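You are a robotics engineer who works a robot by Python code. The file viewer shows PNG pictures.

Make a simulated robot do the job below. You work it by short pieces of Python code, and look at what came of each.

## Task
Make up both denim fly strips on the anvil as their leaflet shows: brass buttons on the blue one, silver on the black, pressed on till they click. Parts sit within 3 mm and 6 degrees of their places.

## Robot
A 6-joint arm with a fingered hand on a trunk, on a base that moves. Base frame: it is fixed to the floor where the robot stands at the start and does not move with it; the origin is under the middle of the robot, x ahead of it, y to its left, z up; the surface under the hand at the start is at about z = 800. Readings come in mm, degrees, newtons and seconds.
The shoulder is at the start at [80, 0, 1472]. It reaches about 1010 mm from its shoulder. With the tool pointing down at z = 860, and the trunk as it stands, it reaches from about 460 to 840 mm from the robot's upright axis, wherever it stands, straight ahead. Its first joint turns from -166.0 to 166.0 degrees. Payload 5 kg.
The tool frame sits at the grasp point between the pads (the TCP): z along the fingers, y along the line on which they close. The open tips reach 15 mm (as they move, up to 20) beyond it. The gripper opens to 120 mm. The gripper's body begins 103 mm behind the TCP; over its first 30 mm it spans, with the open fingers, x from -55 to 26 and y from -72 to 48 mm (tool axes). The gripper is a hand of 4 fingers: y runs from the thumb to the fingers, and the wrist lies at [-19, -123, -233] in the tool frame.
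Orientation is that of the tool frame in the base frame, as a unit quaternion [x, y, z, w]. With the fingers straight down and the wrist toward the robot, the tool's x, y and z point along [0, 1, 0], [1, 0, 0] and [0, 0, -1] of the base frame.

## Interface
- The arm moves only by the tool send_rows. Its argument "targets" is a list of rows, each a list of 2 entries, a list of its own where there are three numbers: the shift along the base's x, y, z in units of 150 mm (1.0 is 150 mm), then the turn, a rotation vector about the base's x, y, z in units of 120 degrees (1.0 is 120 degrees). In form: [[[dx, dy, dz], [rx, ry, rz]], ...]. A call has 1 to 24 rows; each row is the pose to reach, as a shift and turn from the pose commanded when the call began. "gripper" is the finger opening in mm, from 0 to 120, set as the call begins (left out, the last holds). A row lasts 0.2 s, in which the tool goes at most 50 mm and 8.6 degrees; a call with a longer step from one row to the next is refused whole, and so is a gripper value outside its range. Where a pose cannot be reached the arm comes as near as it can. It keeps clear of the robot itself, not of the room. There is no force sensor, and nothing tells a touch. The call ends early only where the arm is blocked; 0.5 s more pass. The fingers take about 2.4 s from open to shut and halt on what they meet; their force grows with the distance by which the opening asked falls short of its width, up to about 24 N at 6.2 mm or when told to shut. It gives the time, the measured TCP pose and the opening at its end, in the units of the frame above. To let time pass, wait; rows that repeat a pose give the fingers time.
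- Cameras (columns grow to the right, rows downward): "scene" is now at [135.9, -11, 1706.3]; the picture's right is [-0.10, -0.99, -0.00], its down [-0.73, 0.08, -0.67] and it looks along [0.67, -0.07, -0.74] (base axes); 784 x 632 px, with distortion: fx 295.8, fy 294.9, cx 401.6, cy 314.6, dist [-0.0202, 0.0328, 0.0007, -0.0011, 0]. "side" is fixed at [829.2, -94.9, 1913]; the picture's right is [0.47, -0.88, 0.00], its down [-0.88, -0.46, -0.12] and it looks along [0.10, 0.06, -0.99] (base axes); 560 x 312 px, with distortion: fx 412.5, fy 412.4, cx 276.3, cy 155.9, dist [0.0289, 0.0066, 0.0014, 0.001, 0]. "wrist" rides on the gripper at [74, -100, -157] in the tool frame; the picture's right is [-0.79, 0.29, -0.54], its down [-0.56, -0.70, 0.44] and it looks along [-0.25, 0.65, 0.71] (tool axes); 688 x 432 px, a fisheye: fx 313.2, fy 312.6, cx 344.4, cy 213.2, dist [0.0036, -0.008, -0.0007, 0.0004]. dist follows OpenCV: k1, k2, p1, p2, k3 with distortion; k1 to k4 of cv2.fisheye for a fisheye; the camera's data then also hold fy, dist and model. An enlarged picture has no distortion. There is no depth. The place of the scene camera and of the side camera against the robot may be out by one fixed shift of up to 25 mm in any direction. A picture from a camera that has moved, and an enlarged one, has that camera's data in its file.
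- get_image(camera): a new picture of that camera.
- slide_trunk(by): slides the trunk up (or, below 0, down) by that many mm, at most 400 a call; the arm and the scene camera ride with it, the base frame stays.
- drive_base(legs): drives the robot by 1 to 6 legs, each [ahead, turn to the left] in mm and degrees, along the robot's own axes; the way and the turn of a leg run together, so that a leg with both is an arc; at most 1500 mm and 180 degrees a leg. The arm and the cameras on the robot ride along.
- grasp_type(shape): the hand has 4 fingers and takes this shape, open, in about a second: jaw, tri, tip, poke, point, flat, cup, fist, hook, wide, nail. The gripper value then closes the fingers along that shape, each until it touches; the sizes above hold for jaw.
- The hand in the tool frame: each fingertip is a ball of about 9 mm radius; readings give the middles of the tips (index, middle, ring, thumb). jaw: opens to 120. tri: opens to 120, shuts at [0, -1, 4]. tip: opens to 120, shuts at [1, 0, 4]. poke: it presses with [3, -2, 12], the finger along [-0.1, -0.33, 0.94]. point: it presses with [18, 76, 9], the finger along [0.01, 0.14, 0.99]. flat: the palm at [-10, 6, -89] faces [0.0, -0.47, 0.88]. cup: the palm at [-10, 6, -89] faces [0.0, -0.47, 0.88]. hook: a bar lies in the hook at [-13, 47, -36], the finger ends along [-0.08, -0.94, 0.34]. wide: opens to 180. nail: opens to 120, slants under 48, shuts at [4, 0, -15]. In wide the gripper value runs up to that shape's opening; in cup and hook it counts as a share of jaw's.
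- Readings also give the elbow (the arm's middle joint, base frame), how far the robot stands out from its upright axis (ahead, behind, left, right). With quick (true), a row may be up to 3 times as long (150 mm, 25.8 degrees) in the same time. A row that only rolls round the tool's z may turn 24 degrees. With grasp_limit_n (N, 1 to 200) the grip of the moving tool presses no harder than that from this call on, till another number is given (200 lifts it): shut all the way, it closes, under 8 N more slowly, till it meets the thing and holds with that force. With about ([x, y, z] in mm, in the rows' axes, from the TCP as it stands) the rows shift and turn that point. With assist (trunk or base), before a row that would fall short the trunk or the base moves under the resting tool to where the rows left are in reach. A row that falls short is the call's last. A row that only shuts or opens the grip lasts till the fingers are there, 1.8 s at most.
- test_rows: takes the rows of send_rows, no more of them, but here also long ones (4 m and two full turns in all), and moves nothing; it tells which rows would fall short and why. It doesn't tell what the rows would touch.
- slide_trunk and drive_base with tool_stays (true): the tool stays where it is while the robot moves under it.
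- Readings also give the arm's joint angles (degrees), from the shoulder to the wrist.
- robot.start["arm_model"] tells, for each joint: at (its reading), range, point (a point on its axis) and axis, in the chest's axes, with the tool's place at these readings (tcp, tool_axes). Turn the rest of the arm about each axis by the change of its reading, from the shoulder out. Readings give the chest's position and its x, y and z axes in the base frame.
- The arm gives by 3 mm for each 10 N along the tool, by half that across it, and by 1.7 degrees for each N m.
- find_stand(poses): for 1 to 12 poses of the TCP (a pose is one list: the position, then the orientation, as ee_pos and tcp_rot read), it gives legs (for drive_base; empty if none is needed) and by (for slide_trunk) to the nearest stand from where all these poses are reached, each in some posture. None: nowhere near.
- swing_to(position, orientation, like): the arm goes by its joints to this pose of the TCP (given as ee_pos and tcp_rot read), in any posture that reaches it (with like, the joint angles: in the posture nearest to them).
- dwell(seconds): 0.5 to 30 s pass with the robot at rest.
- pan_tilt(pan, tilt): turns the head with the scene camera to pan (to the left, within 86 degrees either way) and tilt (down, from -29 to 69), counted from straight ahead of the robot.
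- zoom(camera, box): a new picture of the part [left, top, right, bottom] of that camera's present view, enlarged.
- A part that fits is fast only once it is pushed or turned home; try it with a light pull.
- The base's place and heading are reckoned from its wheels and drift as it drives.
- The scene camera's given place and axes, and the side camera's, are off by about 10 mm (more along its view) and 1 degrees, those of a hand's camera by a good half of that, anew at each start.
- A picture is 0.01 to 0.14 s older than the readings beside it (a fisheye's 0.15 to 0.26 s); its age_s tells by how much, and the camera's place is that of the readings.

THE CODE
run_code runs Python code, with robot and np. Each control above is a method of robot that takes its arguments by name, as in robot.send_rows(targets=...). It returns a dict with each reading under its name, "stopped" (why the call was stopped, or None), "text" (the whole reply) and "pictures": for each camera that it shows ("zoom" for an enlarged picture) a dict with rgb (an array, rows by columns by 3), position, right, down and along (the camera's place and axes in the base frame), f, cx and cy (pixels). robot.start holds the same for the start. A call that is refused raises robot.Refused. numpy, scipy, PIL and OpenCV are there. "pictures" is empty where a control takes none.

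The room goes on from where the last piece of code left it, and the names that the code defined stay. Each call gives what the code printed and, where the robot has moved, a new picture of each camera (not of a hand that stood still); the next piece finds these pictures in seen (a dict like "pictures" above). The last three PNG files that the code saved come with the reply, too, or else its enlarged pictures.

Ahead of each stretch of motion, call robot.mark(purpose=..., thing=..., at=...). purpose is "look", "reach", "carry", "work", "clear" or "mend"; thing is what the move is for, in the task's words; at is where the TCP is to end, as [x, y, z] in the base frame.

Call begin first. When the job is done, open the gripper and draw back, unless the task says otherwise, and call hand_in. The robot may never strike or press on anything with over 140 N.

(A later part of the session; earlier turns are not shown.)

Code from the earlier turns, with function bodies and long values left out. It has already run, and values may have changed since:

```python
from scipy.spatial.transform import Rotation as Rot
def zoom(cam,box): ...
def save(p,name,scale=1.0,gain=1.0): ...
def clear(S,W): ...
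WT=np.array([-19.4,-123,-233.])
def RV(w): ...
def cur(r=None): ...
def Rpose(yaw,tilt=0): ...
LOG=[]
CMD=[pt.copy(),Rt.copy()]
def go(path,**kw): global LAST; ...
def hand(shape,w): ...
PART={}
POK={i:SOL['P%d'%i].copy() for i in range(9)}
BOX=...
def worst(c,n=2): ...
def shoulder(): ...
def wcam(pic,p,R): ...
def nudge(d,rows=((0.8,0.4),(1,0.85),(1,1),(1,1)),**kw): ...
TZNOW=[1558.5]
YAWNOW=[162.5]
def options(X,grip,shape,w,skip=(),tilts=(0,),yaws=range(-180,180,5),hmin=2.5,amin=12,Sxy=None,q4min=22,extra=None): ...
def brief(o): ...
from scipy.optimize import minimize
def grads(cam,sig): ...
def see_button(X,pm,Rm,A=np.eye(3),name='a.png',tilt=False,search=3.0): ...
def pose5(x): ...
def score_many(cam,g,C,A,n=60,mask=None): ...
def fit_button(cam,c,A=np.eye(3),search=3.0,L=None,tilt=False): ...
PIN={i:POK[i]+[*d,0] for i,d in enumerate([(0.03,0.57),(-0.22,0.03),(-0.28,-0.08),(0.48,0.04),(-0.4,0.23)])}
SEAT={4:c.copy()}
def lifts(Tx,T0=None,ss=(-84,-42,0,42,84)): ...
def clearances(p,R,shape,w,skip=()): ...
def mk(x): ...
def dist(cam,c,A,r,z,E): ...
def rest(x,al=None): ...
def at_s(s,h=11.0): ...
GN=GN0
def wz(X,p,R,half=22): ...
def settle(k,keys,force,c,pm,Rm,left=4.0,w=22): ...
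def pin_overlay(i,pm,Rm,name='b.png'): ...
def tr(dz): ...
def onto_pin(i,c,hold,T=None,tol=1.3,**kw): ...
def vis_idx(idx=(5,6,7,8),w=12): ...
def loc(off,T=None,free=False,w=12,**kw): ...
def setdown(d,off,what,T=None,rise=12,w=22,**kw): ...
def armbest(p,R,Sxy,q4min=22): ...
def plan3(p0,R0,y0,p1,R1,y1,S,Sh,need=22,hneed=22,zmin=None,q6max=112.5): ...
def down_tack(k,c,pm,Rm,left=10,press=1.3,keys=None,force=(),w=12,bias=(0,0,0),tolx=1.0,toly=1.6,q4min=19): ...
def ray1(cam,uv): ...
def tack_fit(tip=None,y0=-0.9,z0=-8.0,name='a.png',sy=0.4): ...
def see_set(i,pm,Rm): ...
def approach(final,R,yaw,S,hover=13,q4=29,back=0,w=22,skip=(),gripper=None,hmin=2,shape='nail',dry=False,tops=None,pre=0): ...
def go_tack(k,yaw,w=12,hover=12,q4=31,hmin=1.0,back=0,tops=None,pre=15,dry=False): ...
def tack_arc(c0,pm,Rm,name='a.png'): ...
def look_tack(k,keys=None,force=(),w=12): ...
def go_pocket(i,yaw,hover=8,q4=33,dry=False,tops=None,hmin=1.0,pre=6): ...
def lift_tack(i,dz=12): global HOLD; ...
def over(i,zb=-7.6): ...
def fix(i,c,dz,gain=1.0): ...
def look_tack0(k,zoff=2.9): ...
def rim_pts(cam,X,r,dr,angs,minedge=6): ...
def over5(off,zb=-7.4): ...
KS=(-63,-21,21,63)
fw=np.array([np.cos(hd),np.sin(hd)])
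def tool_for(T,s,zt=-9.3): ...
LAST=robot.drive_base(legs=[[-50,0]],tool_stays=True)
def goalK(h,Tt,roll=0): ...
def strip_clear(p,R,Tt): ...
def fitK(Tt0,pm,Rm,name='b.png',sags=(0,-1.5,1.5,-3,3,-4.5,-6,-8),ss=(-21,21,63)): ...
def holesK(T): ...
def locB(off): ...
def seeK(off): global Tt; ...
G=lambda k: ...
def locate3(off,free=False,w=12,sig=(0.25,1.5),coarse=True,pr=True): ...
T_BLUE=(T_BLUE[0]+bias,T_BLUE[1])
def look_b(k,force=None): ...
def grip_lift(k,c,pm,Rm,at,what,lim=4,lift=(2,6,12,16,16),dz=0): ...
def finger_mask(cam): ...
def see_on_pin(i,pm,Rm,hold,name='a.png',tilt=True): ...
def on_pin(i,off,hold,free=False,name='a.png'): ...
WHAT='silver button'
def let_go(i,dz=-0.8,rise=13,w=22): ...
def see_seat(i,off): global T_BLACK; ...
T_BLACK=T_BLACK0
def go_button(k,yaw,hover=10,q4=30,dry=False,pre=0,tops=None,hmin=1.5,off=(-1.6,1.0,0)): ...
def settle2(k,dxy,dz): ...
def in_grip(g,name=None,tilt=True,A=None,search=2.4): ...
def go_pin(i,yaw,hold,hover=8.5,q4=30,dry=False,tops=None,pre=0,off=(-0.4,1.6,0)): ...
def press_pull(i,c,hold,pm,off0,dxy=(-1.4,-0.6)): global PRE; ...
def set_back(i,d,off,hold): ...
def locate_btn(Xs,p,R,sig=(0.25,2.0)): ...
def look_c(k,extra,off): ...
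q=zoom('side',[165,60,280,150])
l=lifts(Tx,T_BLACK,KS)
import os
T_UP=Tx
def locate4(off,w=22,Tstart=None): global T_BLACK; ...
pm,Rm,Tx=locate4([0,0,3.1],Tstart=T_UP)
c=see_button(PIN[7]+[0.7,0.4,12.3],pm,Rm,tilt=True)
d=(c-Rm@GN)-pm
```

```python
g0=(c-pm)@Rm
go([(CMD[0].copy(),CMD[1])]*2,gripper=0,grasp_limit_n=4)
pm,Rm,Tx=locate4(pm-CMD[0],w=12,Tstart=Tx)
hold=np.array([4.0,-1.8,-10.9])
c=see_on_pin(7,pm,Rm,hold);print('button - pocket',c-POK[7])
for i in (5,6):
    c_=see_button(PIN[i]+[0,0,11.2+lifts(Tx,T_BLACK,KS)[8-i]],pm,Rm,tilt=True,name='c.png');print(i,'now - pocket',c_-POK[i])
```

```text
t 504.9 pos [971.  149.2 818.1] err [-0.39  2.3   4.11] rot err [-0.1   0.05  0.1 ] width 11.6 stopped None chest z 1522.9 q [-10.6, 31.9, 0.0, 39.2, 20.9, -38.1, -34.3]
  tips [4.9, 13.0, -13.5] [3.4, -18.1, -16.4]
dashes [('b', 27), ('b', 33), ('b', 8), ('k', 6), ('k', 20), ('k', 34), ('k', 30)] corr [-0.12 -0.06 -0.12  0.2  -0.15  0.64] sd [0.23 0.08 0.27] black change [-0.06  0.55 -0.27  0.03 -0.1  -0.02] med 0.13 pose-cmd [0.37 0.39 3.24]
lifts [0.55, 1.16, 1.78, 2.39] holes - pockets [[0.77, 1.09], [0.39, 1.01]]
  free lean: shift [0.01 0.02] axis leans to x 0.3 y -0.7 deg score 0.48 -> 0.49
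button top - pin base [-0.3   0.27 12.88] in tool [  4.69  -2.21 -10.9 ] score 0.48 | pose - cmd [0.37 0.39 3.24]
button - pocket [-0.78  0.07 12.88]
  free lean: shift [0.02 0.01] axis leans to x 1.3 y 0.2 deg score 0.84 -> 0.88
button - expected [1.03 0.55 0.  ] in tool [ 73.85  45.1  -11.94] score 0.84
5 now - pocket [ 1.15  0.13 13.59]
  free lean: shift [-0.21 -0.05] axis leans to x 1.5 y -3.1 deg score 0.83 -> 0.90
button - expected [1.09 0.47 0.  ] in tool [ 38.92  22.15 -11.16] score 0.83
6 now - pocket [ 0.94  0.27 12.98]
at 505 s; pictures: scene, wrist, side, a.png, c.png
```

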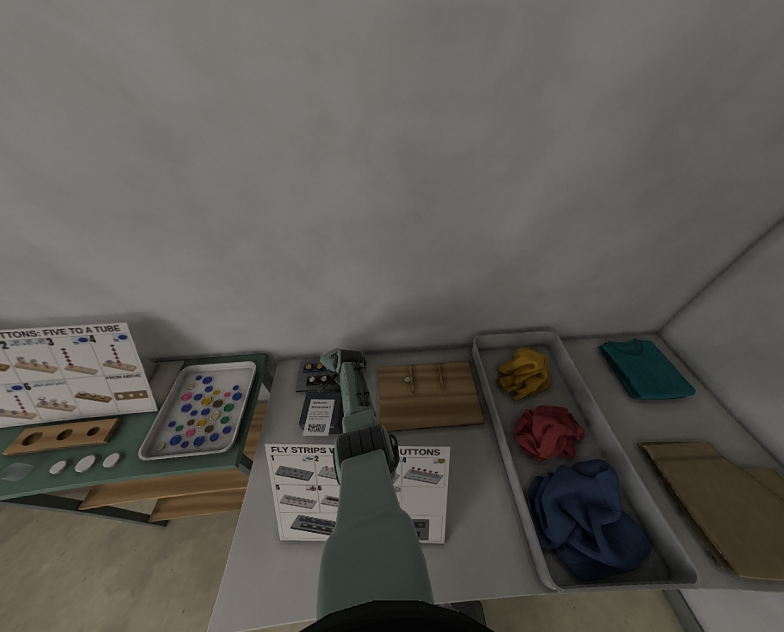

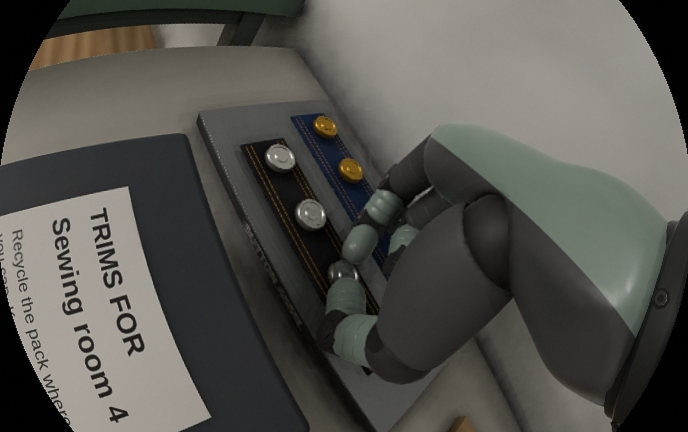

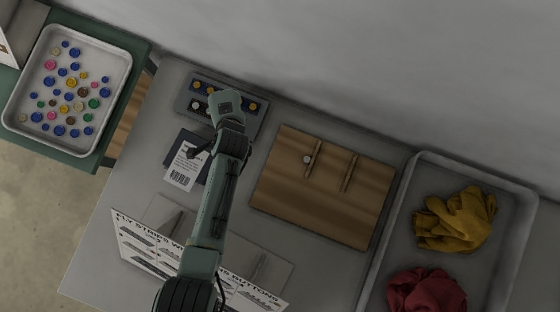

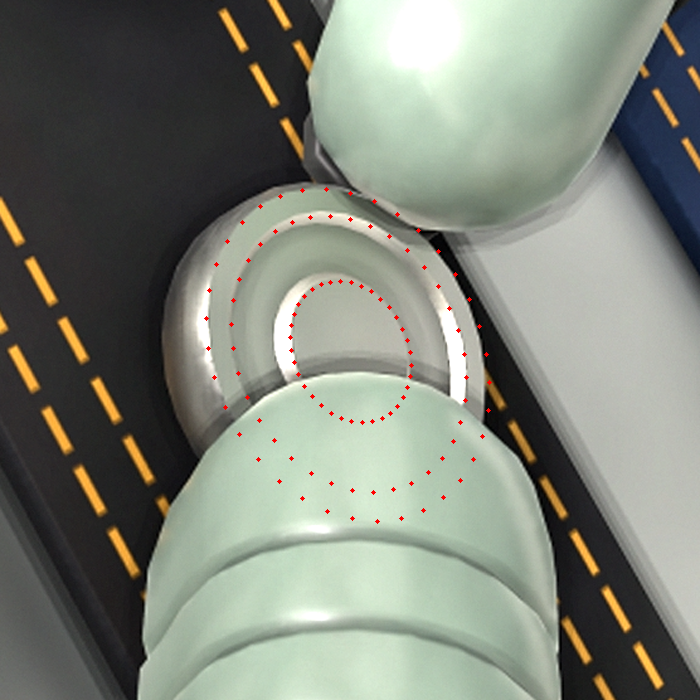

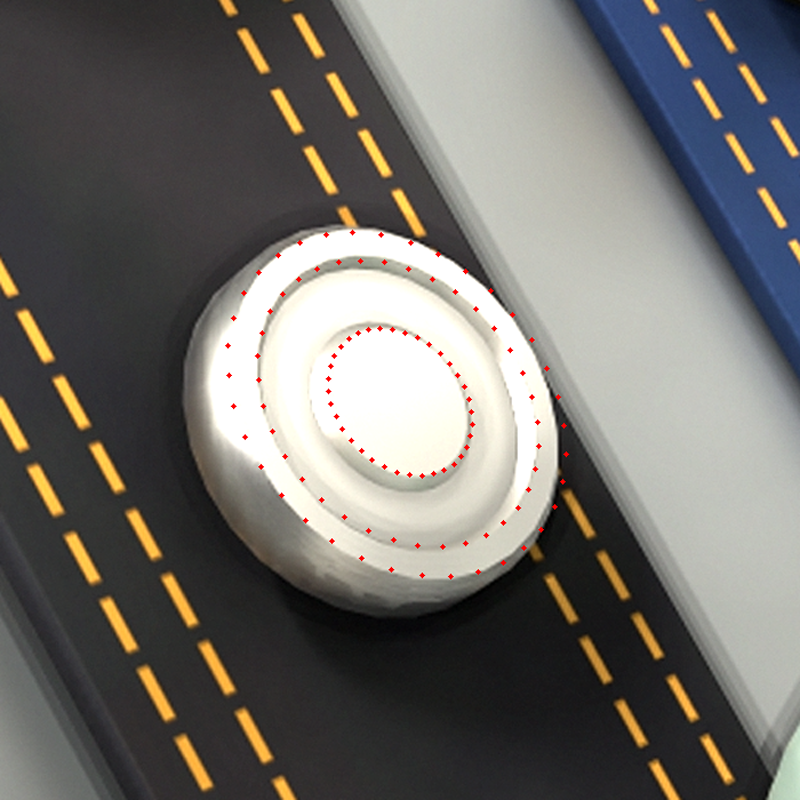

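```python
hold=(c-pm)@Rm
robot.mark(purpose='mend',thing='black strip back down flat on the anvil',at=(CMD[0]+[0.2,-1.5,-0.5]).tolist())
nudge([0.2,-1.5,-0.5],rows=((0.5,0.5),(1,1),(1,1),(1,1)))
pm,Rm,Tx=locate4([0.3,0.3,3.2],w=12,Tstart=Tx)
c=see_on_pin(7,pm,Rm,hold);print('button - pocket',c-POK[7])
for i in (5,6):
    c_=see_button(PIN[i]+[0,0,11.2+lifts(Tx,T_BLACK,KS)[8-i]],pm,Rm,tilt=True,name='c.png');print(i,'now - pocket',c_-POK[i])
```

```text
t 505.8 pos [970.9 147.6 818.3] err [-0.69  2.2   4.81] rot err [-0.1   0.05  0.1 ] width 11.6 stopped None chest z 1522.9 q [-10.4, 31.9, 0.0, 39.2, 21.1, -38.1, -34.5]
  tips [4.9, 13.0, -13.5] [3.0, -17.9, -16.8]
dashes [('b', 27), ('b', 33), ('b', 9), ('k', 6), ('k', 19), ('k', 34), ('k', 30)] corr [-0.17 -0.03 -0.12 -0.05  0.26  0.35] sd [0.25 0.08 0.28] black change [-0.91 -1.2  -0.2  -0.24 -1.06 -1.4 ] med 0.13 pose-cmd [0.25 0.56 3.55]
lifts [0.14, 0.09, 0.03, -0.02] holes - pockets [[0.83, 0.06], [0.05, -0.08]]
  free lean: shift [-0.15  0.17] axis leans to x 1.8 y -2.0 deg score 0.44 -> 0.47
button top - pin base [ 0.06 -0.98 12.69] in tool [  4.56  -1.96 -10.9 ] score 0.44 | pose - cmd [0.25 0.56 3.55]
button - pocket [-0.42 -1.18 12.69]
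  free lean: shift [-0.    0.06] axis leans to x 0.1 y 0.3 deg score 0.90 -> 0.89
button - expected [0.07 0.28 0.  ] in tool [75.33 44.98 -9.78] score 0.90
5 now - pocket [ 0.19 -0.14 11.18]
  free lean: shift [0.   0.02] axis leans to x -0.0 y -0.0 deg score 0.91 -> 0.90
button - expected [ 0.75 -0.24  0.  ] in tool [39.67 22.21 -9.63] score 0.91
6 now - pocket [ 0.6  -0.44 11.23]
at 506 s; pictures: scene, wrist, side, a.png, c.png
```

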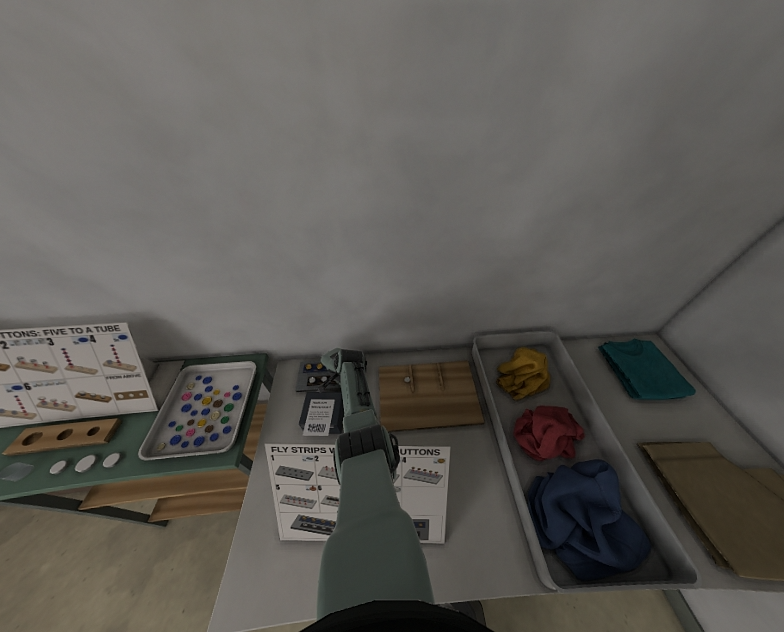

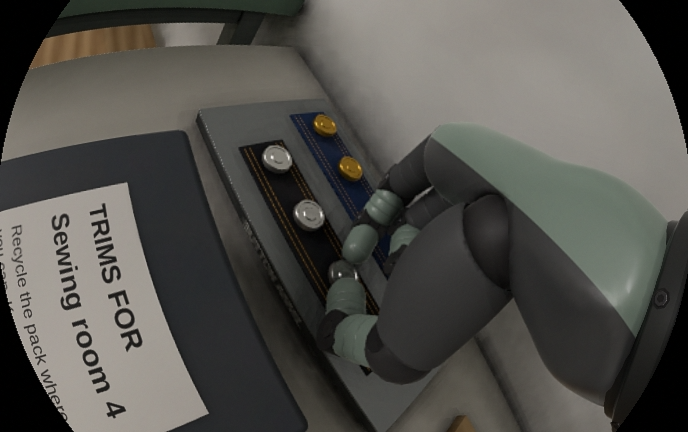

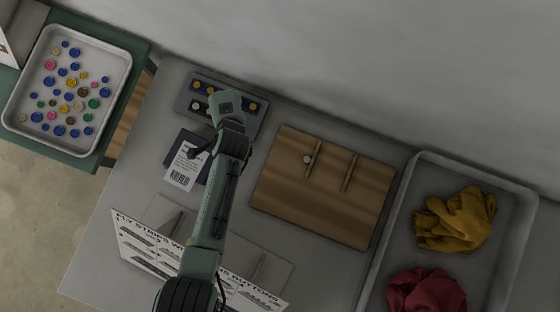

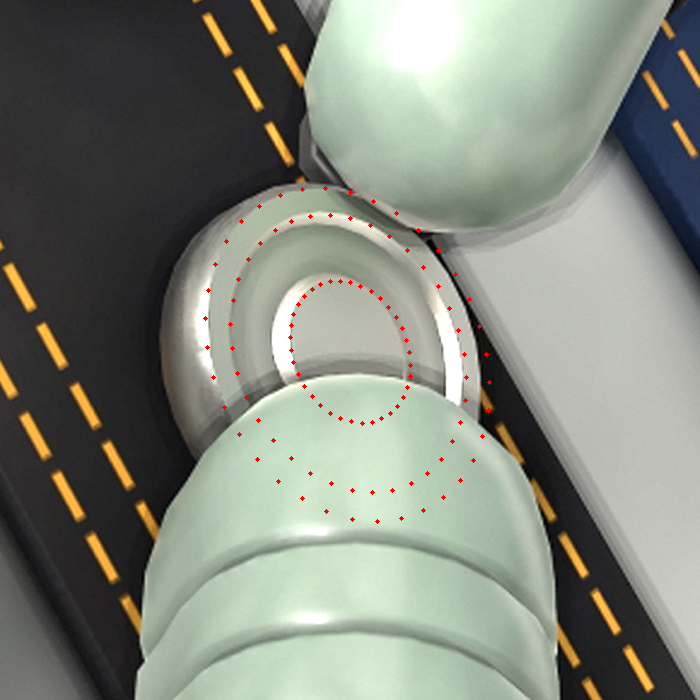

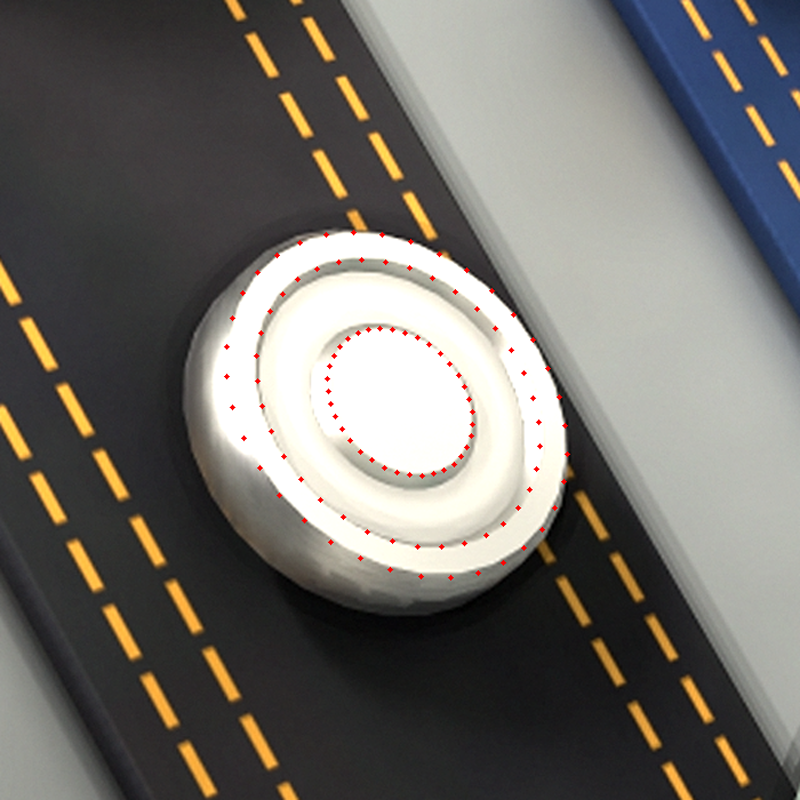

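```python
T_BLACK=(np.array([*Tx[0][:2],T_BLACK[0][2]]),RV([0,0,np.degrees(Rot.from_matrix(Tx[1]).as_rotvec()[2])]))
print(T_BLACK)
SEAT[5]=POK[5]+[0.19,-0.14,11.2];SEAT[6]=POK[6]+[0.6,-0.44,11.2]
PIN[7]=POK[7]+[-0.1,-0.25,0];hold=(c-pm)@Rm;print(WHAT)
off0=np.array([0.3,0.35,3.2])
pm,Rm,Tx,c=press_pull(7,c,hold,pm,off0)
```

```text
(array([965.75, 170.25, 816.91]), array([[ 0.99, -0.11,  0.  ],
       [ 0.11,  0.99,  0.  ],
       [ 0.  ,  0.  ,  1.  ]]))
silver button
reach: arm 11 q4 32..36 True
t 507.1 pos [971.4 147.3 815.2] err [ 1.01  1.7  11.76] rot err [ 0.21 -0.1  -0.05] width 13.6 stopped None chest z 1522.7 q [-10.4, 32.6, 0.0, 37.2, 21.9, -36.7, -35.4]
  tips [4.4, 14.0, -14.7] [3.2, -18.7, -17.7]
coarse [[0.6, 0.8, 0.0], [0.7, 1.2, 0.0]]
dashes [('b', 27), ('b', 33), ('b', 11), ('k', 5), ('k', 21), ('k', 34), ('k', 30)] corr [-0.29 -0.09  0.01  0.46  0.08 -0.07] sd [0.14 0.06 0.11] black change [ 0.   -0.   -0.01 -0.06 -0.16  0.  ] med 0.11 pose-cmd [ 2.01  0.25 11.63]
  free lean: shift [-0.04 -0.04] axis leans to x -0.2 y -1.3 deg score 0.48 -> 0.51
button top - pin base [ 1.01 -0.96 10.72] in tool [  4.13  -1.27 -10.9 ] score 0.48 | pose - cmd [ 2.01  0.25 11.63]
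press about 28 N
t 508.8 pos [970.4 148.2 819.1] err [-1.48  1.71  4.26] rot err [-0.16  0.2   0.2 ] width 11.3 stopped None chest z 1523.2 q [-10.5, 31.6, 0.0, 39.8, 20.8, -38.5, -34.1]
  tips [4.4, 14.0, -14.7] [3.4, -18.4, -16.1]
coarse [[1.4, 1.0, 0.0], [0.7, 0.4, 0.0]]
dashes [('b', 26), ('b', 33), ('b', 10), ('k', 6), ('k', 21), ('k', 34), ('k', 30)] corr [-0.12 -0.06 -0.22  0.11  0.58  0.09] sd [0.23 0.08 0.26] black change [-0.96 -0.02  0.05 -0.22  0.31  1.45] med 0.11 pose-cmd [-0.64  0.2   3.29]
  free lean: shift [-0.   -0.02] axis leans to x 0.0 y -0.8 deg score 0.48 -> 0.49
button top - pin base [-0.96 -0.37 13.8 ] in tool [  4.47  -2.11 -10.9 ] score 0.48 | pose - cmd [-0.64  0.2   3.29]
lifts [2.51, 1.8, 1.1, 0.4]
at 509 s; pictures: scene, wrist, side, b.png, a.png
```

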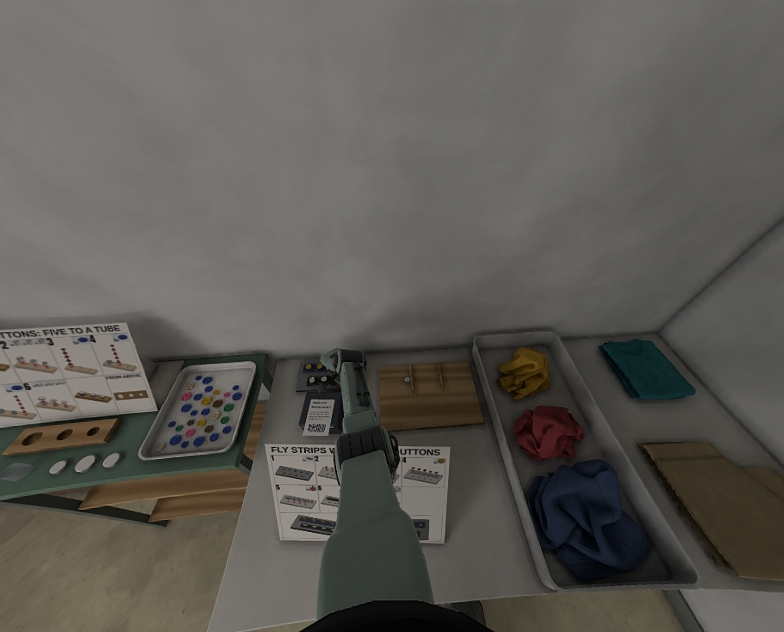

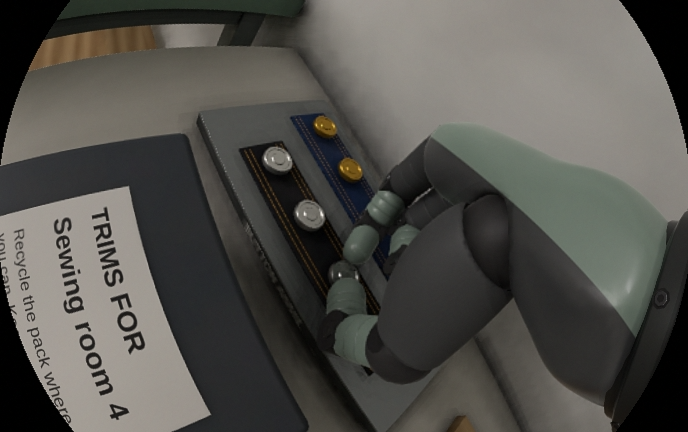

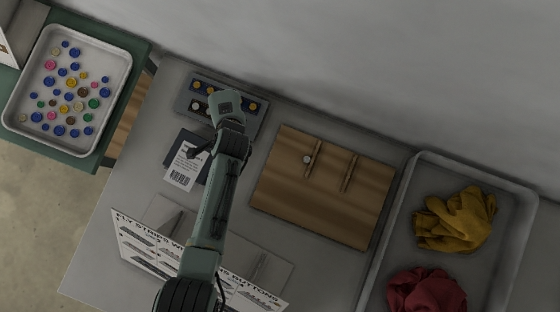

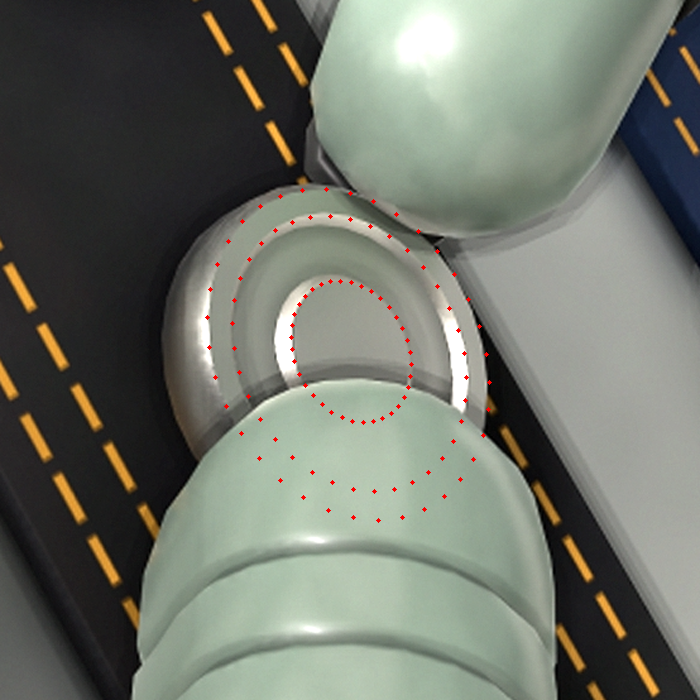

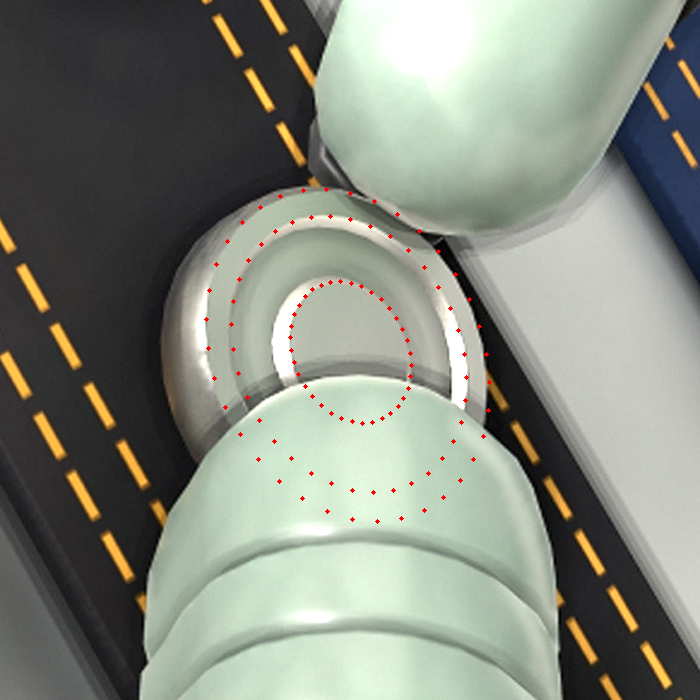

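```python
print('holes - pockets',[np.round((Tx[0]+Tx[1]@[0,KS[8-i],0]-POK[i])[:2],2).tolist() for i in (5,6,7,8)])
robot.mark(purpose='work',thing='set the black strip back down after the light pull',at=(CMD[0]+[0.3,0.2,-2.7]).tolist())
ok=set_back(7,(0.3,0.2,-2.7),off0,hold)
if ok:
    pm,Rm=see_seat(7,off0)
    print('holes - pockets',[np.round((T_BLACK[0]+T_BLACK[1]@[0,KS[8-i],0]-POK[i])[:2],2).tolist() for i in (5,6,7,8)])
```

```text
holes - pockets [[0.52, 0.34], [0.29, 0.28], [0.07, 0.25], [-0.16, 0.22]]
t 509.7 pos [971.2 147.9 817.7] err [-0.98  1.21  5.56] rot err [-0.16  0.2   0.2 ] width 11.5 stopped None chest z 1523.2 q [-10.5, 32.2, 0.0, 38.4, 21.2, -37.7, -34.6]
  tips [4.4, 14.0, -14.7] [3.4, -18.4, -16.1]
coarse [[-0.4, 0.3, 0.0], [-0.6, -0.4, 0.0]]
dashes [('b', 27), ('b', 33), ('b', 9), ('k', 6), ('k', 21), ('k', 34), ('k', 30)] corr [-0.1  -0.15 -0.19 -0.77 -0.05  1.01] sd [0.24 0.08 0.27] black change [-0.02 -0.01  0.53  0.48  0.5   0.01] med 0.12 pose-cmd [0.05 0.33 4.21]
  free lean: shift [0.09 0.11] axis leans to x -1.4 y -2.4 deg score 0.47 -> 0.49
button top - pin base [-0.19 -0.24 12.02] in tool [  4.45  -2.4  -10.9 ] score 0.47 | pose - cmd [0.05 0.33 4.21]
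lifts [0.03, 0.01, 0.0, -0.01]
t 512.1 pos [972.6 148.6 828.9] err [0.42 1.91 2.76] rot err [-0.16  0.2   0.2 ] width 22.1 stopped None chest z 1523.2 q [-10.5, 30.7, 0.0, 43.4, 19.7, -41.0, -32.7]
  tips [4.5, 19.6, -13.8] [1.8, -21.4, -15.5]
dashes [('b', 26), ('b', 33), ('b', 15), ('k', 26), ('k', 34), ('k', 32)] corr [-0.08 -0.18 -0.21  0.26 -0.35 -0.02] sd [0.15 0.07 0.14] black change [ 0.   -0.    0.53  0.45  0.39  0.01] med 0.11 pose-cmd [0.56 0.   3.18]
dashes [('b', 26), ('b', 33), ('b', 16), ('k', 26), ('k', 34), ('k', 32)] corr [-0.1  -0.19 -0.22 -0.09 -0.03  0.11] sd [0.2  0.08 0.25] black change [ 0.02 -0.02  0.55  0.33  0.36  0.17] med 0.13 pose-cmd [ 0.47 -0.03  3.29]
lifts [0.15, 0.16, 0.18, 0.19]
  free lean: shift [0.02 0.05] axis leans to x -0.2 y 0.3 deg score 0.56 -> 0.55
button - expected [ 0.64 -0.13  0.  ] in tool [ 4.62 -1.82  2.88] score 0.56
seat - pocket [ 0.54 -0.38 11.2 ]
holes - pockets [[0.66, 0.43], [0.79, 0.41], [0.91, 0.42], [1.03, 0.42]]
at 512 s; pictures: scene, wrist, side, a.png
```

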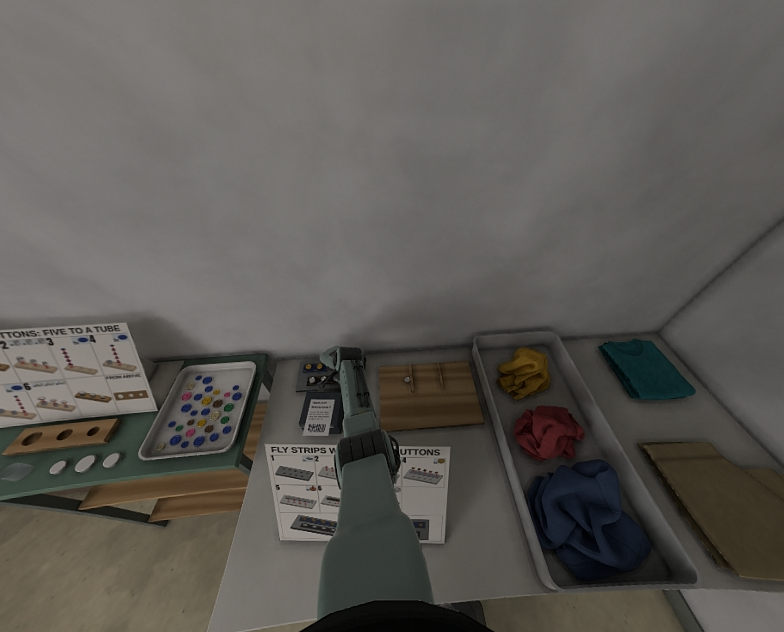

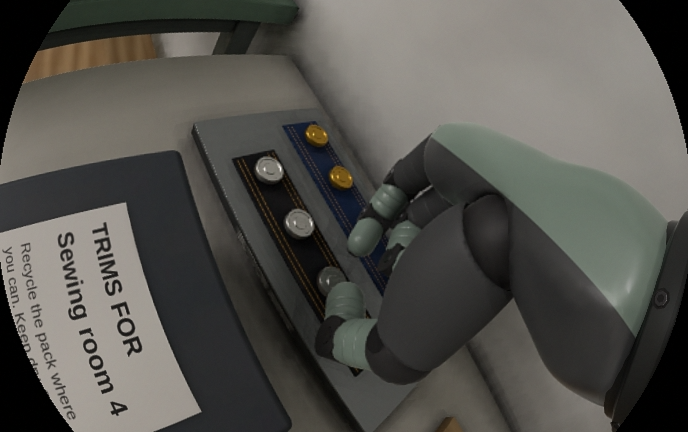

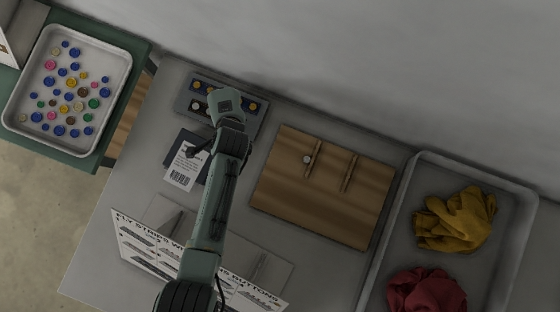

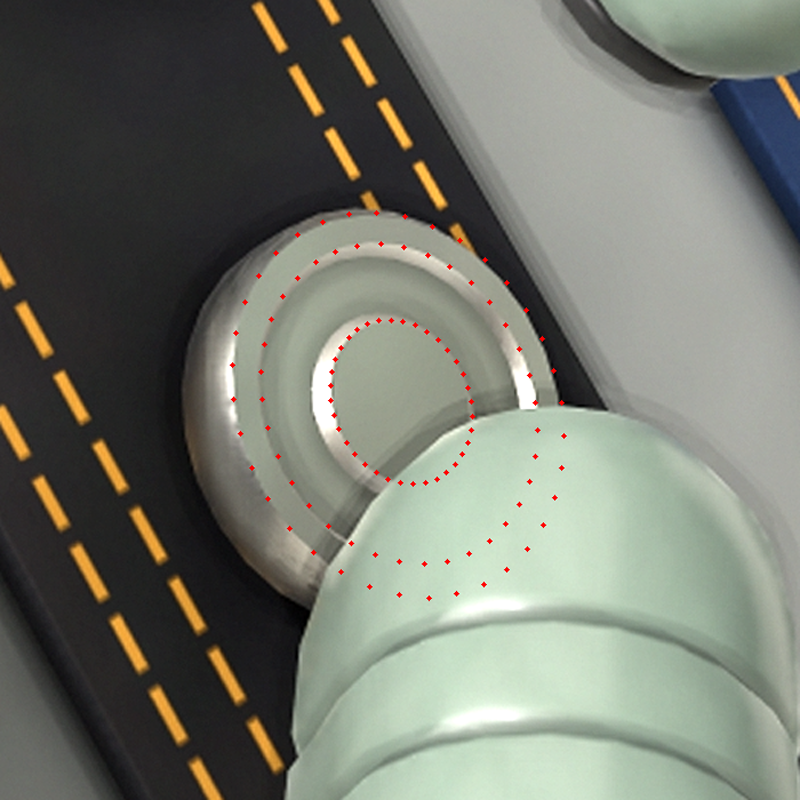

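```python
for i in (5,6):
    SEAT[i]=see_button(SEAT[i],pm,Rm,tilt=True,name='c.png');print(i,SEAT[i]-POK[i])
print(PART, BOX.keys(), fw, TZNOW, YAWNOW, shoulder())
print(LAST['text'])
```

```text
free lean: shift [0.08 0.01] axis leans to x 1.6 y -0.7 deg score 0.90 -> 0.91
button - expected [0.01 0.13 0.  ] in tool [75.48 43.97  2.53] score 0.90
5 [ 0.2  -0.01 11.2 ]
  free lean: shift [ 0.01 -0.05] axis leans to x -0.2 y 0.9 deg score 0.92 -> 0.92
button - expected [0.15 0.56 0.  ] in tool [40.06 21.57  2.71] score 0.92
6 [ 0.75  0.12 11.2 ]
{'S1': array([ 974.55, -105.4 ,  811.4 ])} dict_keys(['rib1', 'rib2', 'box', 'tub']) [0.99 0.14] [np.float64(1524.2000000000003)] [40] [ 362.52 -121.87 1523.18]
time: 512.1
ee_pos: [972.6, 148.6, 828.9]
tcp_rot: [0.421, 0.907, -0.002, -0.001]
width: 22.1
shape: nail
fingertips: [[4.5, 19.6, -13.8], [-11.3, -4.1, -56.4], [-32.7, -8.2, -66.0], [1.8, -21.4, -15.5]]
joint angles: [-10.5, 30.7, 0.0, 43.4, 19.7, -41.0, -32.7]
elbow: [591.4, -43.0, 1193.7]
joints allow a turn about the tool's z of: [70.0, -20.0]
trunk travel left (down, up): [-803.0, 37.0]
robot x, y, heading: [279.8, -132.2, 7.9]
stands out: [787.0, 296.0, 338.0, 338.0]
chest position: [283.3, -133.0, 1523.2]
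chest axes: [[0.9903, 0.1391, -0.0003], [-0.1391, 0.9903, -0.0002], [0.0003, 0.0002, 1.0]]
head pan, tilt: [-5.8, 47.6]
at 512 s; pictures: c.png
```

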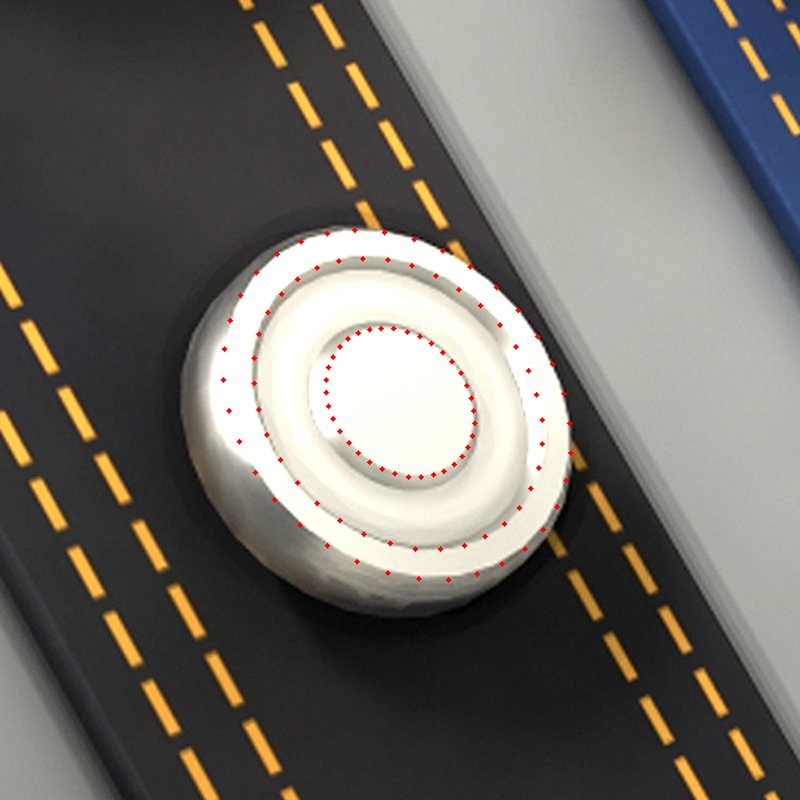

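```python
print(BOX['rib1'],BOX['rib2'])
X=PART['S1']+[0,0,9]
for yaw in range(-6,32,3):
    R=Rpose(yaw,0);p=X-R@GN;print(yaw,worst(clearances(p,R,'nail',22,('S1',)),3),'| shut',worst(clearances(p,R,'nail',12,('S1',)),2))
for b in (0,20,30,40,45,50,60):
    Sxy=shoulder()[:2]-b*fw
    print('back',b,'S1',brief(options(X,GN,'nail',22,('S1',),yaws=range(3,22,3),hmin=-5,amin=-20,Sxy=Sxy,q4min=24)))
    print('        P8',brief(options(PIN[8]+[0,0,11.2],GN,'nail',22,('P8',),yaws=range(12,50,8),hmin=-5,amin=0,Sxy=Sxy,q4min=28)))
q=zoom('side',[280,130,340,185]);save(q['rgb'],'a.png',1)
```

```text
((929, -126.5), (1038, -113.5), 4, 819.8) ((941, -230.5), (1050, -218), 4, 819.8)
-6 rib1 -0 rib2 69 wall 76 | shut rib1 1 rib2 69
-3 rib1 1 rib2 70 wall 76 | shut rib1 1 rib2 70
0 rib1 2 rib2 71 wall 75 | shut rib1 2 rib2 71
3 rib1 3 rib2 73 wall 75 | shut rib1 3 rib2 73
6 rib1 4 rib2 74 wall 75 | shut rib1 4 rib2 74
9 rib1 3 wall 75 rib2 75 | shut rib1 3 rib2 75
12 rib1 2 wall 75 rib2 77 | shut rib1 2 rib2 77
15 rib1 1 wall 75 rib2 78 | shut rib1 1 rib2 78
18 rib1 0 wall 76 rib2 78 | shut rib1 1 rib2 78
21 rib1 -0 wall 76 rib2 79 | shut rib1 0 rib2 79
24 rib1 -1 wall 77 rib2 79 | shut rib1 -0 rib2 79
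27 rib1 -1 wall 78 rib2 80 | shut rib1 -0 rib2 80
30 rib1 -2 wall 79 rib2 80 | shut rib1 -1 rib2 81
back 0 S1 
   tilt 0: 3(rib13 a-13 z1558) 6(rib14 a-11 z1558) 9(rib13 a-10 z1558) 12(rib12 a-8 z1558) 15(rib11 a-5 z1558) 18(rib10 a-2 z1558) 21(rib1-0 a1 z1558)
        P8 
   tilt 0: 12(P37 a15 z1558) 20(P35 a19 z1558) 28(P35 a28 z1558) 36(P35 a26 z1548) 44(P36 a32 z1540)
back 20 S1 
   tilt 0: 3(rib13 a-3 z1558) 6(rib14 a-2 z1558) 9(rib13 a1 z1558) 12(rib12 a3 z1558) 15(rib11 a6 z1558) 18(rib10 a10 z1558) 21(rib1-0 a15 z1558)
        P8 
   tilt 0: 12(P37 a20 z1548) 20(P35 a26 z1548) 28(P35 a24 z1540) 36(P35 a27 z1532) 44(P36 a22 z1516)
back 30 S1 
   tilt 0: 3(rib13 a3 z1558) 6(rib14 a5 z1558) 9(rib13 a7 z1558) 12(rib12 a11 z1558) 15(rib11 a15 z1558) 18(rib10 a20 z1558) 21(rib1-0 a26 z1558)
        P8 
   tilt 0: 12(P37 a20 z1540) 20(P35 a15 z1532) 28(P35 a13 z1524) 36(P35 a16 z1516) 44(P36 a24 z1508)
back 40 S1 
   tilt 0: 3(rib13 a11 z1558) 6(rib14 a13 z1558) 9(rib13 a17 z1558) 12(rib12 a21 z1558) 15(rib11 a11 z1548) 18(rib10 a16 z1548) 21(rib1-0 a22 z1548)
        P8 
   tilt 0: 12(P37 a10 z1524) 20(P35 a16 z1524) 28(P35 a14 z1516) 36(P35 a18 z1508) 44(P36 a14 z1492)
back 45 S1 
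   tilt 0: 3(rib13 a16 z1558) 6(rib14 a19 z1558) 9(rib13 a8 z1548) 12(rib12 a12 z1548) 15(rib11 a16 z1548) 18(rib10 a22 z1548) 21(rib1-0 a16 z1540)
        P8 
   tilt 0: 12(P37 a5 z1516) 20(P35 a11 z1516) 28(P35 a10 z1508) 36(P35 a13 z1500) 44(P36 a9 z1484)
back 50 S1 
   tilt 0: 3(rib13 a7 z1548) 6(rib14 a10 z1548) 9(rib13 a13 z1548) 12(rib12 a17 z1548) 15(rib11 a11 z1540) 18(rib10 a16 z1540) 21(rib1-0 a11 z1532)
        P8 
   tilt 0: 12(P37 a11 z1516) 20(P35 a6 z1508) 28(P35 a5 z1500) 36(P35 a9 z1492) 44(P36 a5 z1476)
back 60 S1 
   tilt 0: 3(rib13 a7 z1540) 6(rib14 a10 z1540) 9(rib13 a14 z1540) 12(rib12 a6 z1532) 15(rib11 a11 z1532) 18(rib10 a17 z1532) 21(rib1-0 a11 z1524)
        P8 
   tilt 0: 12(P37 a2 z1500) 20(P35 a8 z1500) 28(P35 a7 z1492) 36(P35 a0 z1476)
at 512 s; pictures: a.png
```

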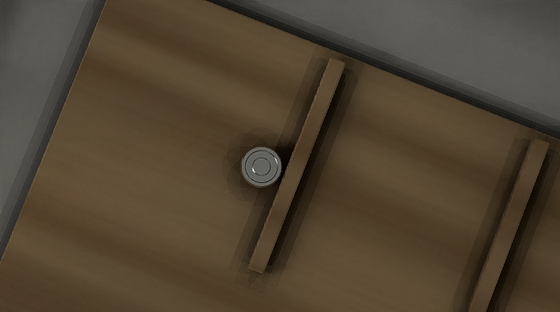

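```python
def size_fit(X,pm,Rm,half=32,zs=np.arange(-4,4.1,0.5)):
    cam=wcam(wz(X,pm,Rm,half),pm,Rm);ppm=cam['f']/np.linalg.norm(X-cam['position']);mask=finger_mask(cam);g=grads(cam,max(0.11*ppm,0.9))
    c,s=fit_button(cam,X);d=(c-cam['position']);d=d/abs(d[2]);out=[]
    for z in zs:
        c0=c-d*z
        f=minimize(lambda x:-score_many(cam,g,(c0+[*x,0])[None],np.eye(3),180,mask)[0],[0,0],method='Nelder-Mead',options=dict(initial_simplex=np.array([[0,0],[.06,0],[0,.06]]),xatol=0.004,fatol=1e-5));out.append(-f.fun)
    out=np.array(out);k=np.polyfit(zs,out,2);return -k[1]/2/k[0],np.round(out,3)
for i in (7,6,5,1): print(i,size_fit(SEAT[i],pm,Rm))
R=CMD[1]
for up in (34,):
  for b in (0,19,38):
    p=CMD[0]+[0,0,up];Sh=np.array([*(shoulder()[:2]-b*fw),TZNOW[0]+up])
    print('stays',b,np.round(clear(Sh,p+R@WT)[:2]),'rides',np.round(clear(Sh,p-[*(b*fw),0]+R@WT)[:2]),worst(clearances(p-[*(b*fw),0],R,'nail',22),3))
```

```text
7 (np.float64(0.031574286418480264), array([0.46, 0.47, 0.49, 0.5 , 0.52, 0.53, 0.54, 0.55, 0.56, 0.56, 0.55, 0.53, 0.52, 0.51, 0.5 , 0.44, 0.47]))
6 (np.float64(-2.140813926436543), array([0.92, 0.93, 0.93, 0.91, 0.92, 0.92, 0.91, 0.92, 0.92, 0.92, 0.91, 0.88, 0.86, 0.82, 0.82, 0.83, 0.77]))
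5 (np.float64(-0.9888264207207176), array([0.87, 0.87, 0.87, 0.88, 0.89, 0.88, 0.89, 0.9 , 0.9 , 0.9 , 0.89, 0.87, 0.85, 0.84, 0.81, 0.8 , 0.78]))
1 (np.float64(-0.9364252408761993), array([0.8 , 0.81, 0.83, 0.83, 0.83, 0.84, 0.85, 0.85, 0.85, 0.84, 0.83, 0.82, 0.81, 0.78, 0.74, 0.71, 0.69]))
stays 0 [41. 42.] rides [41. 42.] box 37 P2 46 P6 47
stays 19 [58. 32.] rides [35. 42.] box 19 P7 40 P6 45
stays 38 [-999.   12.] rides [29. 42.] box 4 P7 42 P6 46
at 512 s; pictures: 2606_zoom.png, 2607_zoom.png, 2608_zoom.png
```

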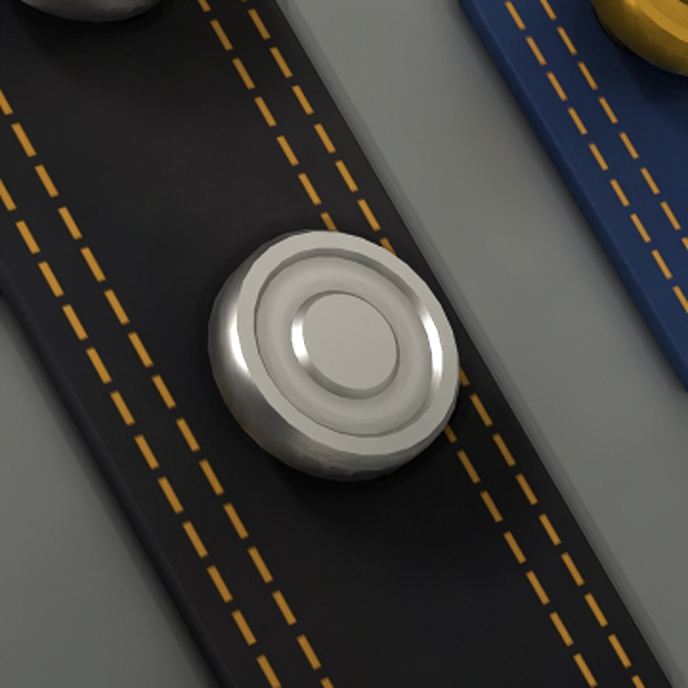

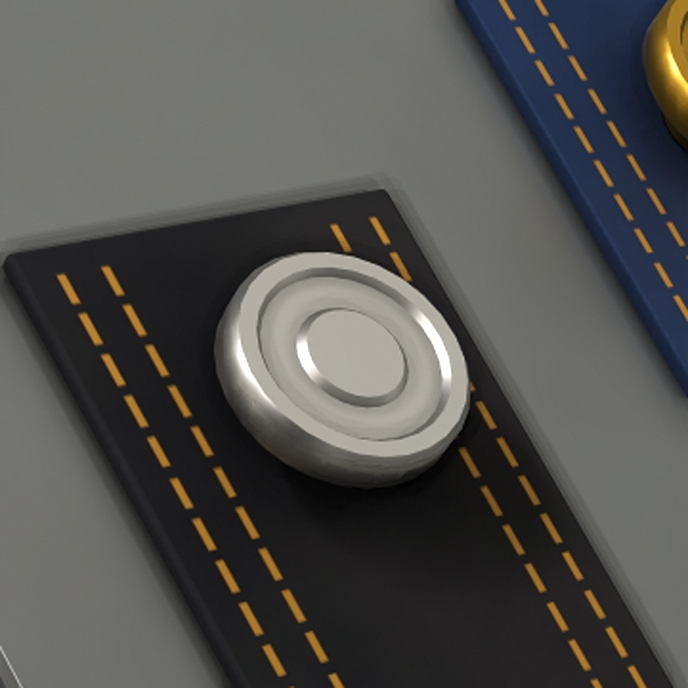

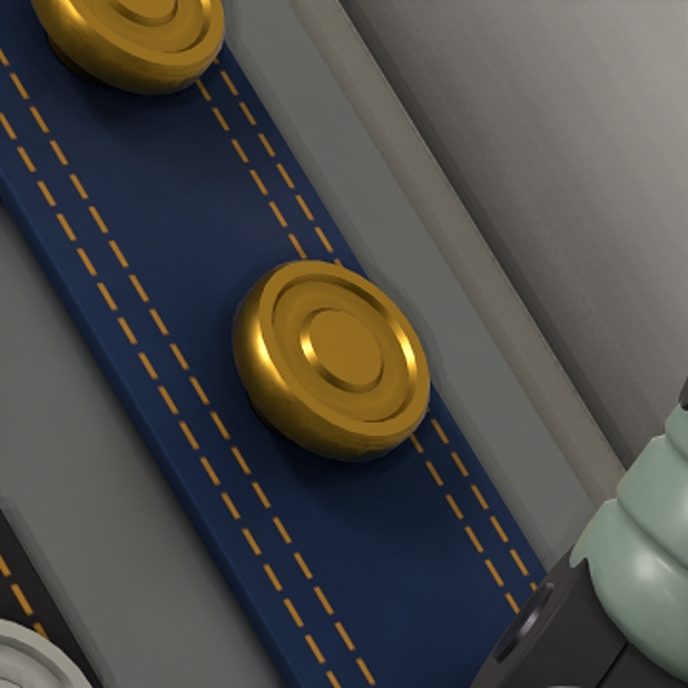

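```python
yaw=11;R=Rpose(yaw,0);final=PART['S1']+[0,0,9]-R@GN;offb=np.array([-1.0,0.7,1.5]);B=38;F3=np.array([*fw,0])
for hv in (20,28):
    path,Sh=approach(final-offb+B*F3,R,yaw,hand('nail',22),hover=hv,q4=20,w=22,skip=('S1',),tops=[1558.5],dry=True)
    hp=path[-1][0]
    for b in (0,19,38): print(hv,b,np.round(clear(Sh-b*F3,hp-b*F3+R@WT)[:2]),worst(clearances(hp-b*F3,R,'nail',22),3))
    print(np.round([p for p,_ in path]))
print('final',np.round(clear(Sh-B*F3,final-offb+R@WT)[:2]))
print([ (np.round(np.array(l['ee_pos'])).tolist()) for l in LOG[-30:]])
```

```text
plan3 pen 0 arm 23 hand 38 q4 38 q6 43
  trunk 1558 rows 10 arm 23 (8, 'rib1', 17.5) mid 40 drop 0 True
hover arm [28. 38.] final rib1 1 wall 36 rib2 77
20 0 [28. 38.] S1 16 rib1 17 wall 36
20 19 [21. 38.] S1 14 rib1 17 wall 55
20 38 [14. 38.] S1 16 rib1 17 wall 74
[[ 975.  130.  860.]
 [ 980.   99.  859.]
 [ 986.   63.  860.]
 [ 992.   27.  863.]
 [ 999.   -9.  865.]
 [1005.  -46.  862.]
 [1010.  -79.  849.]
 [1014.  -98.  834.]
 [1015. -105.  828.]
 [1015. -105.  828.]]
plan3 pen 0 arm 24 hand 37 q4 42 q6 43
  trunk 1558 rows 10 arm 24 (8, 'rib1', 25.0) mid 41 drop 0 True
hover arm [26. 42.] final rib1 1 wall 36 rib2 77
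28 0 [26. 42.] S1 24 rib1 25 wall 36
28 19 [20. 42.] S1 22 rib1 25 wall 55
28 38 [14. 42.] S1 24 rib1 25 wall 74
[[ 975.  131.  860.]
 [ 980.  100.  860.]
 [ 986.   64.  860.]
 [ 992.   28.  861.]
 [ 998.   -8.  863.]
 [1004.  -43.  862.]
 [1010.  -78.  855.]
 [1014.  -98.  842.]
 [1015. -105.  836.]
 [1015. -105.  836.]]
final [20. 26.]
[[959.0, 231.0, 825.0], [961.0, 232.0, 816.0], [961.0, 230.0, 816.0], [959.0, 232.0, 830.0], [976.0, -152.0, 820.0], [974.0, -153.0, 817.0], [973.0, -153.0, 811.0], [975.0, -153.0, 826.0], [968.0, 188.0, 833.0], [965.0, 188.0, 825.0], [965.0, 189.0, 826.0], [966.0, 189.0, 816.0], [965.0, 188.0, 818.0], [965.0, 189.0, 817.0], [964.0, 189.0, 831.0], [906.0, -50.0, 824.0], [906.0, -49.0, 809.0], [906.0, -49.0, 809.0], [906.0, -49.0, 810.0], [905.0, -50.0, 825.0], [971.0, 147.0, 828.0], [970.0, 148.0, 826.0], [970.0, 147.0, 828.0], [970.0, 149.0, 830.0], [971.0, 149.0, 818.0], [971.0, 148.0, 818.0], [971.0, 147.0, 815.0], [970.0, 148.0, 819.0], [971.0, 148.0, 818.0], [973.0, 149.0, 829.0]]
at 512 s; pictures: none, as the robot has not moved
```

```python
r=robot.get_image(camera='wrist');print(r['text'][:600]);print(LAST['time'],LAST['ee_pos'],LAST['width'],CMD[0],TZNOW,YAWNOW,PART)
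save(r['pictures']['wrist']['rgb'],'a.png',1)
```

```text
taken
512.1 [972.6, 148.6, 828.9] 22.1 [972.18 146.69 826.14] [np.float64(1524.2000000000003)] [40] {'S1': array([ 974.55, -105.4 ,  811.4 ])}
at 512 s; pictures: a.png
```

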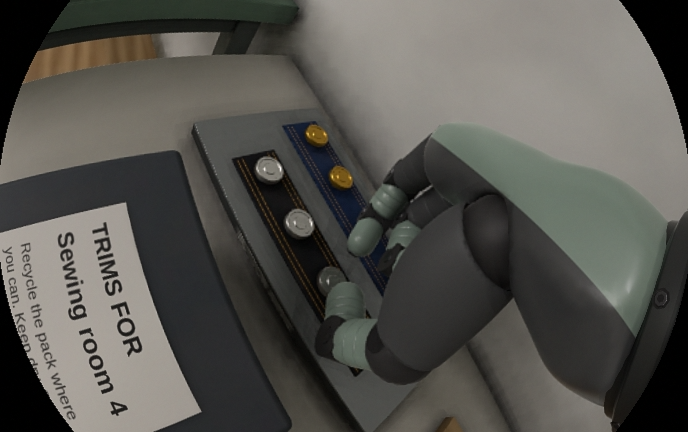

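```python
yaw=11;R=Rpose(yaw,0);final=PART['S1']+[0,0,9]-R@GN
robot.mark(purpose='reach',thing='last silver button on the board',at=final.tolist())
approach(final-offb+B*F3,R,yaw,hand('nail',22),hover=18,q4=20,w=22,skip=('S1',),tops=[1558.5],gripper=22)
b0=np.array(LAST['robot x, y, heading'],float)
LAST=robot.drive_base(legs=[[-B,0]]);b1=np.array(LAST['robot x, y, heading'],float);print(b0,b1,LAST['stopped'],LAST['ee_pos'],LAST['joint angles'])
Rb=RV([0,0,b1[2]-b0[2]]);CMD[0]=np.array([*b1[:2],0])+Rb@(CMD[0]-[*b0[:2],0]);CMD[1]=Rb@CMD[1]
print('cmd',CMD[0],'err',np.array(LAST['ee_pos'])-CMD[0],shoulder())
p_,R_=cur();c=see_button(PART['S1']+[0,0,9],p_,R_,search=8)
```

```text
plan3 pen 0 arm 24 hand 37 q4 37 q6 43
  trunk 1558 rows 10 arm 24 (8, 'rib1', 15.6) mid 40 drop 0 True
hover arm [28. 37.] final rib1 1 wall 36 rib2 77
trunk 34.3 pos [972.5, 148.5, 862.3] err [0.32 1.81 1.86] chest z 1557.2 q [-10.5, 30.7, 0.0, 43.5, 19.7, -41.0, -32.7] None
(10, 22.6, [54, 53, 50, 46, 43, 40, 38, 36, 36, 36], 38)
t 516.0 pos [1012.4 -102.5  829.3] err [-2.43  2.06  3.3 ] rot err [-0.09  0.07 -0.13] width 22.1 stopped None chest z 1557.2 q [10.3, 29.0, 0.0, 40.0, 14.1, -33.7, -22.5]
  tips [4.5, 19.6, -13.8] [1.8, -21.4, -15.5]
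[ 279.8 -132.2    7.9] [ 243.7 -141.6    7.8] None [974.3, -107.0, 829.3] [10.3, 29.1, 0.0, 39.9, 14.1, -33.6, -22.4]
cmd [ 978.78 -115.25  826.  ] err [-4.48  8.25  3.3 ] [ 323.22 -126.9  1556.57]
button - expected [1.39 1.97 0.  ] in tool [3.22 2.28 8.89] score 0.70
at 518 s; pictures: scene, wrist, side, a.png
```

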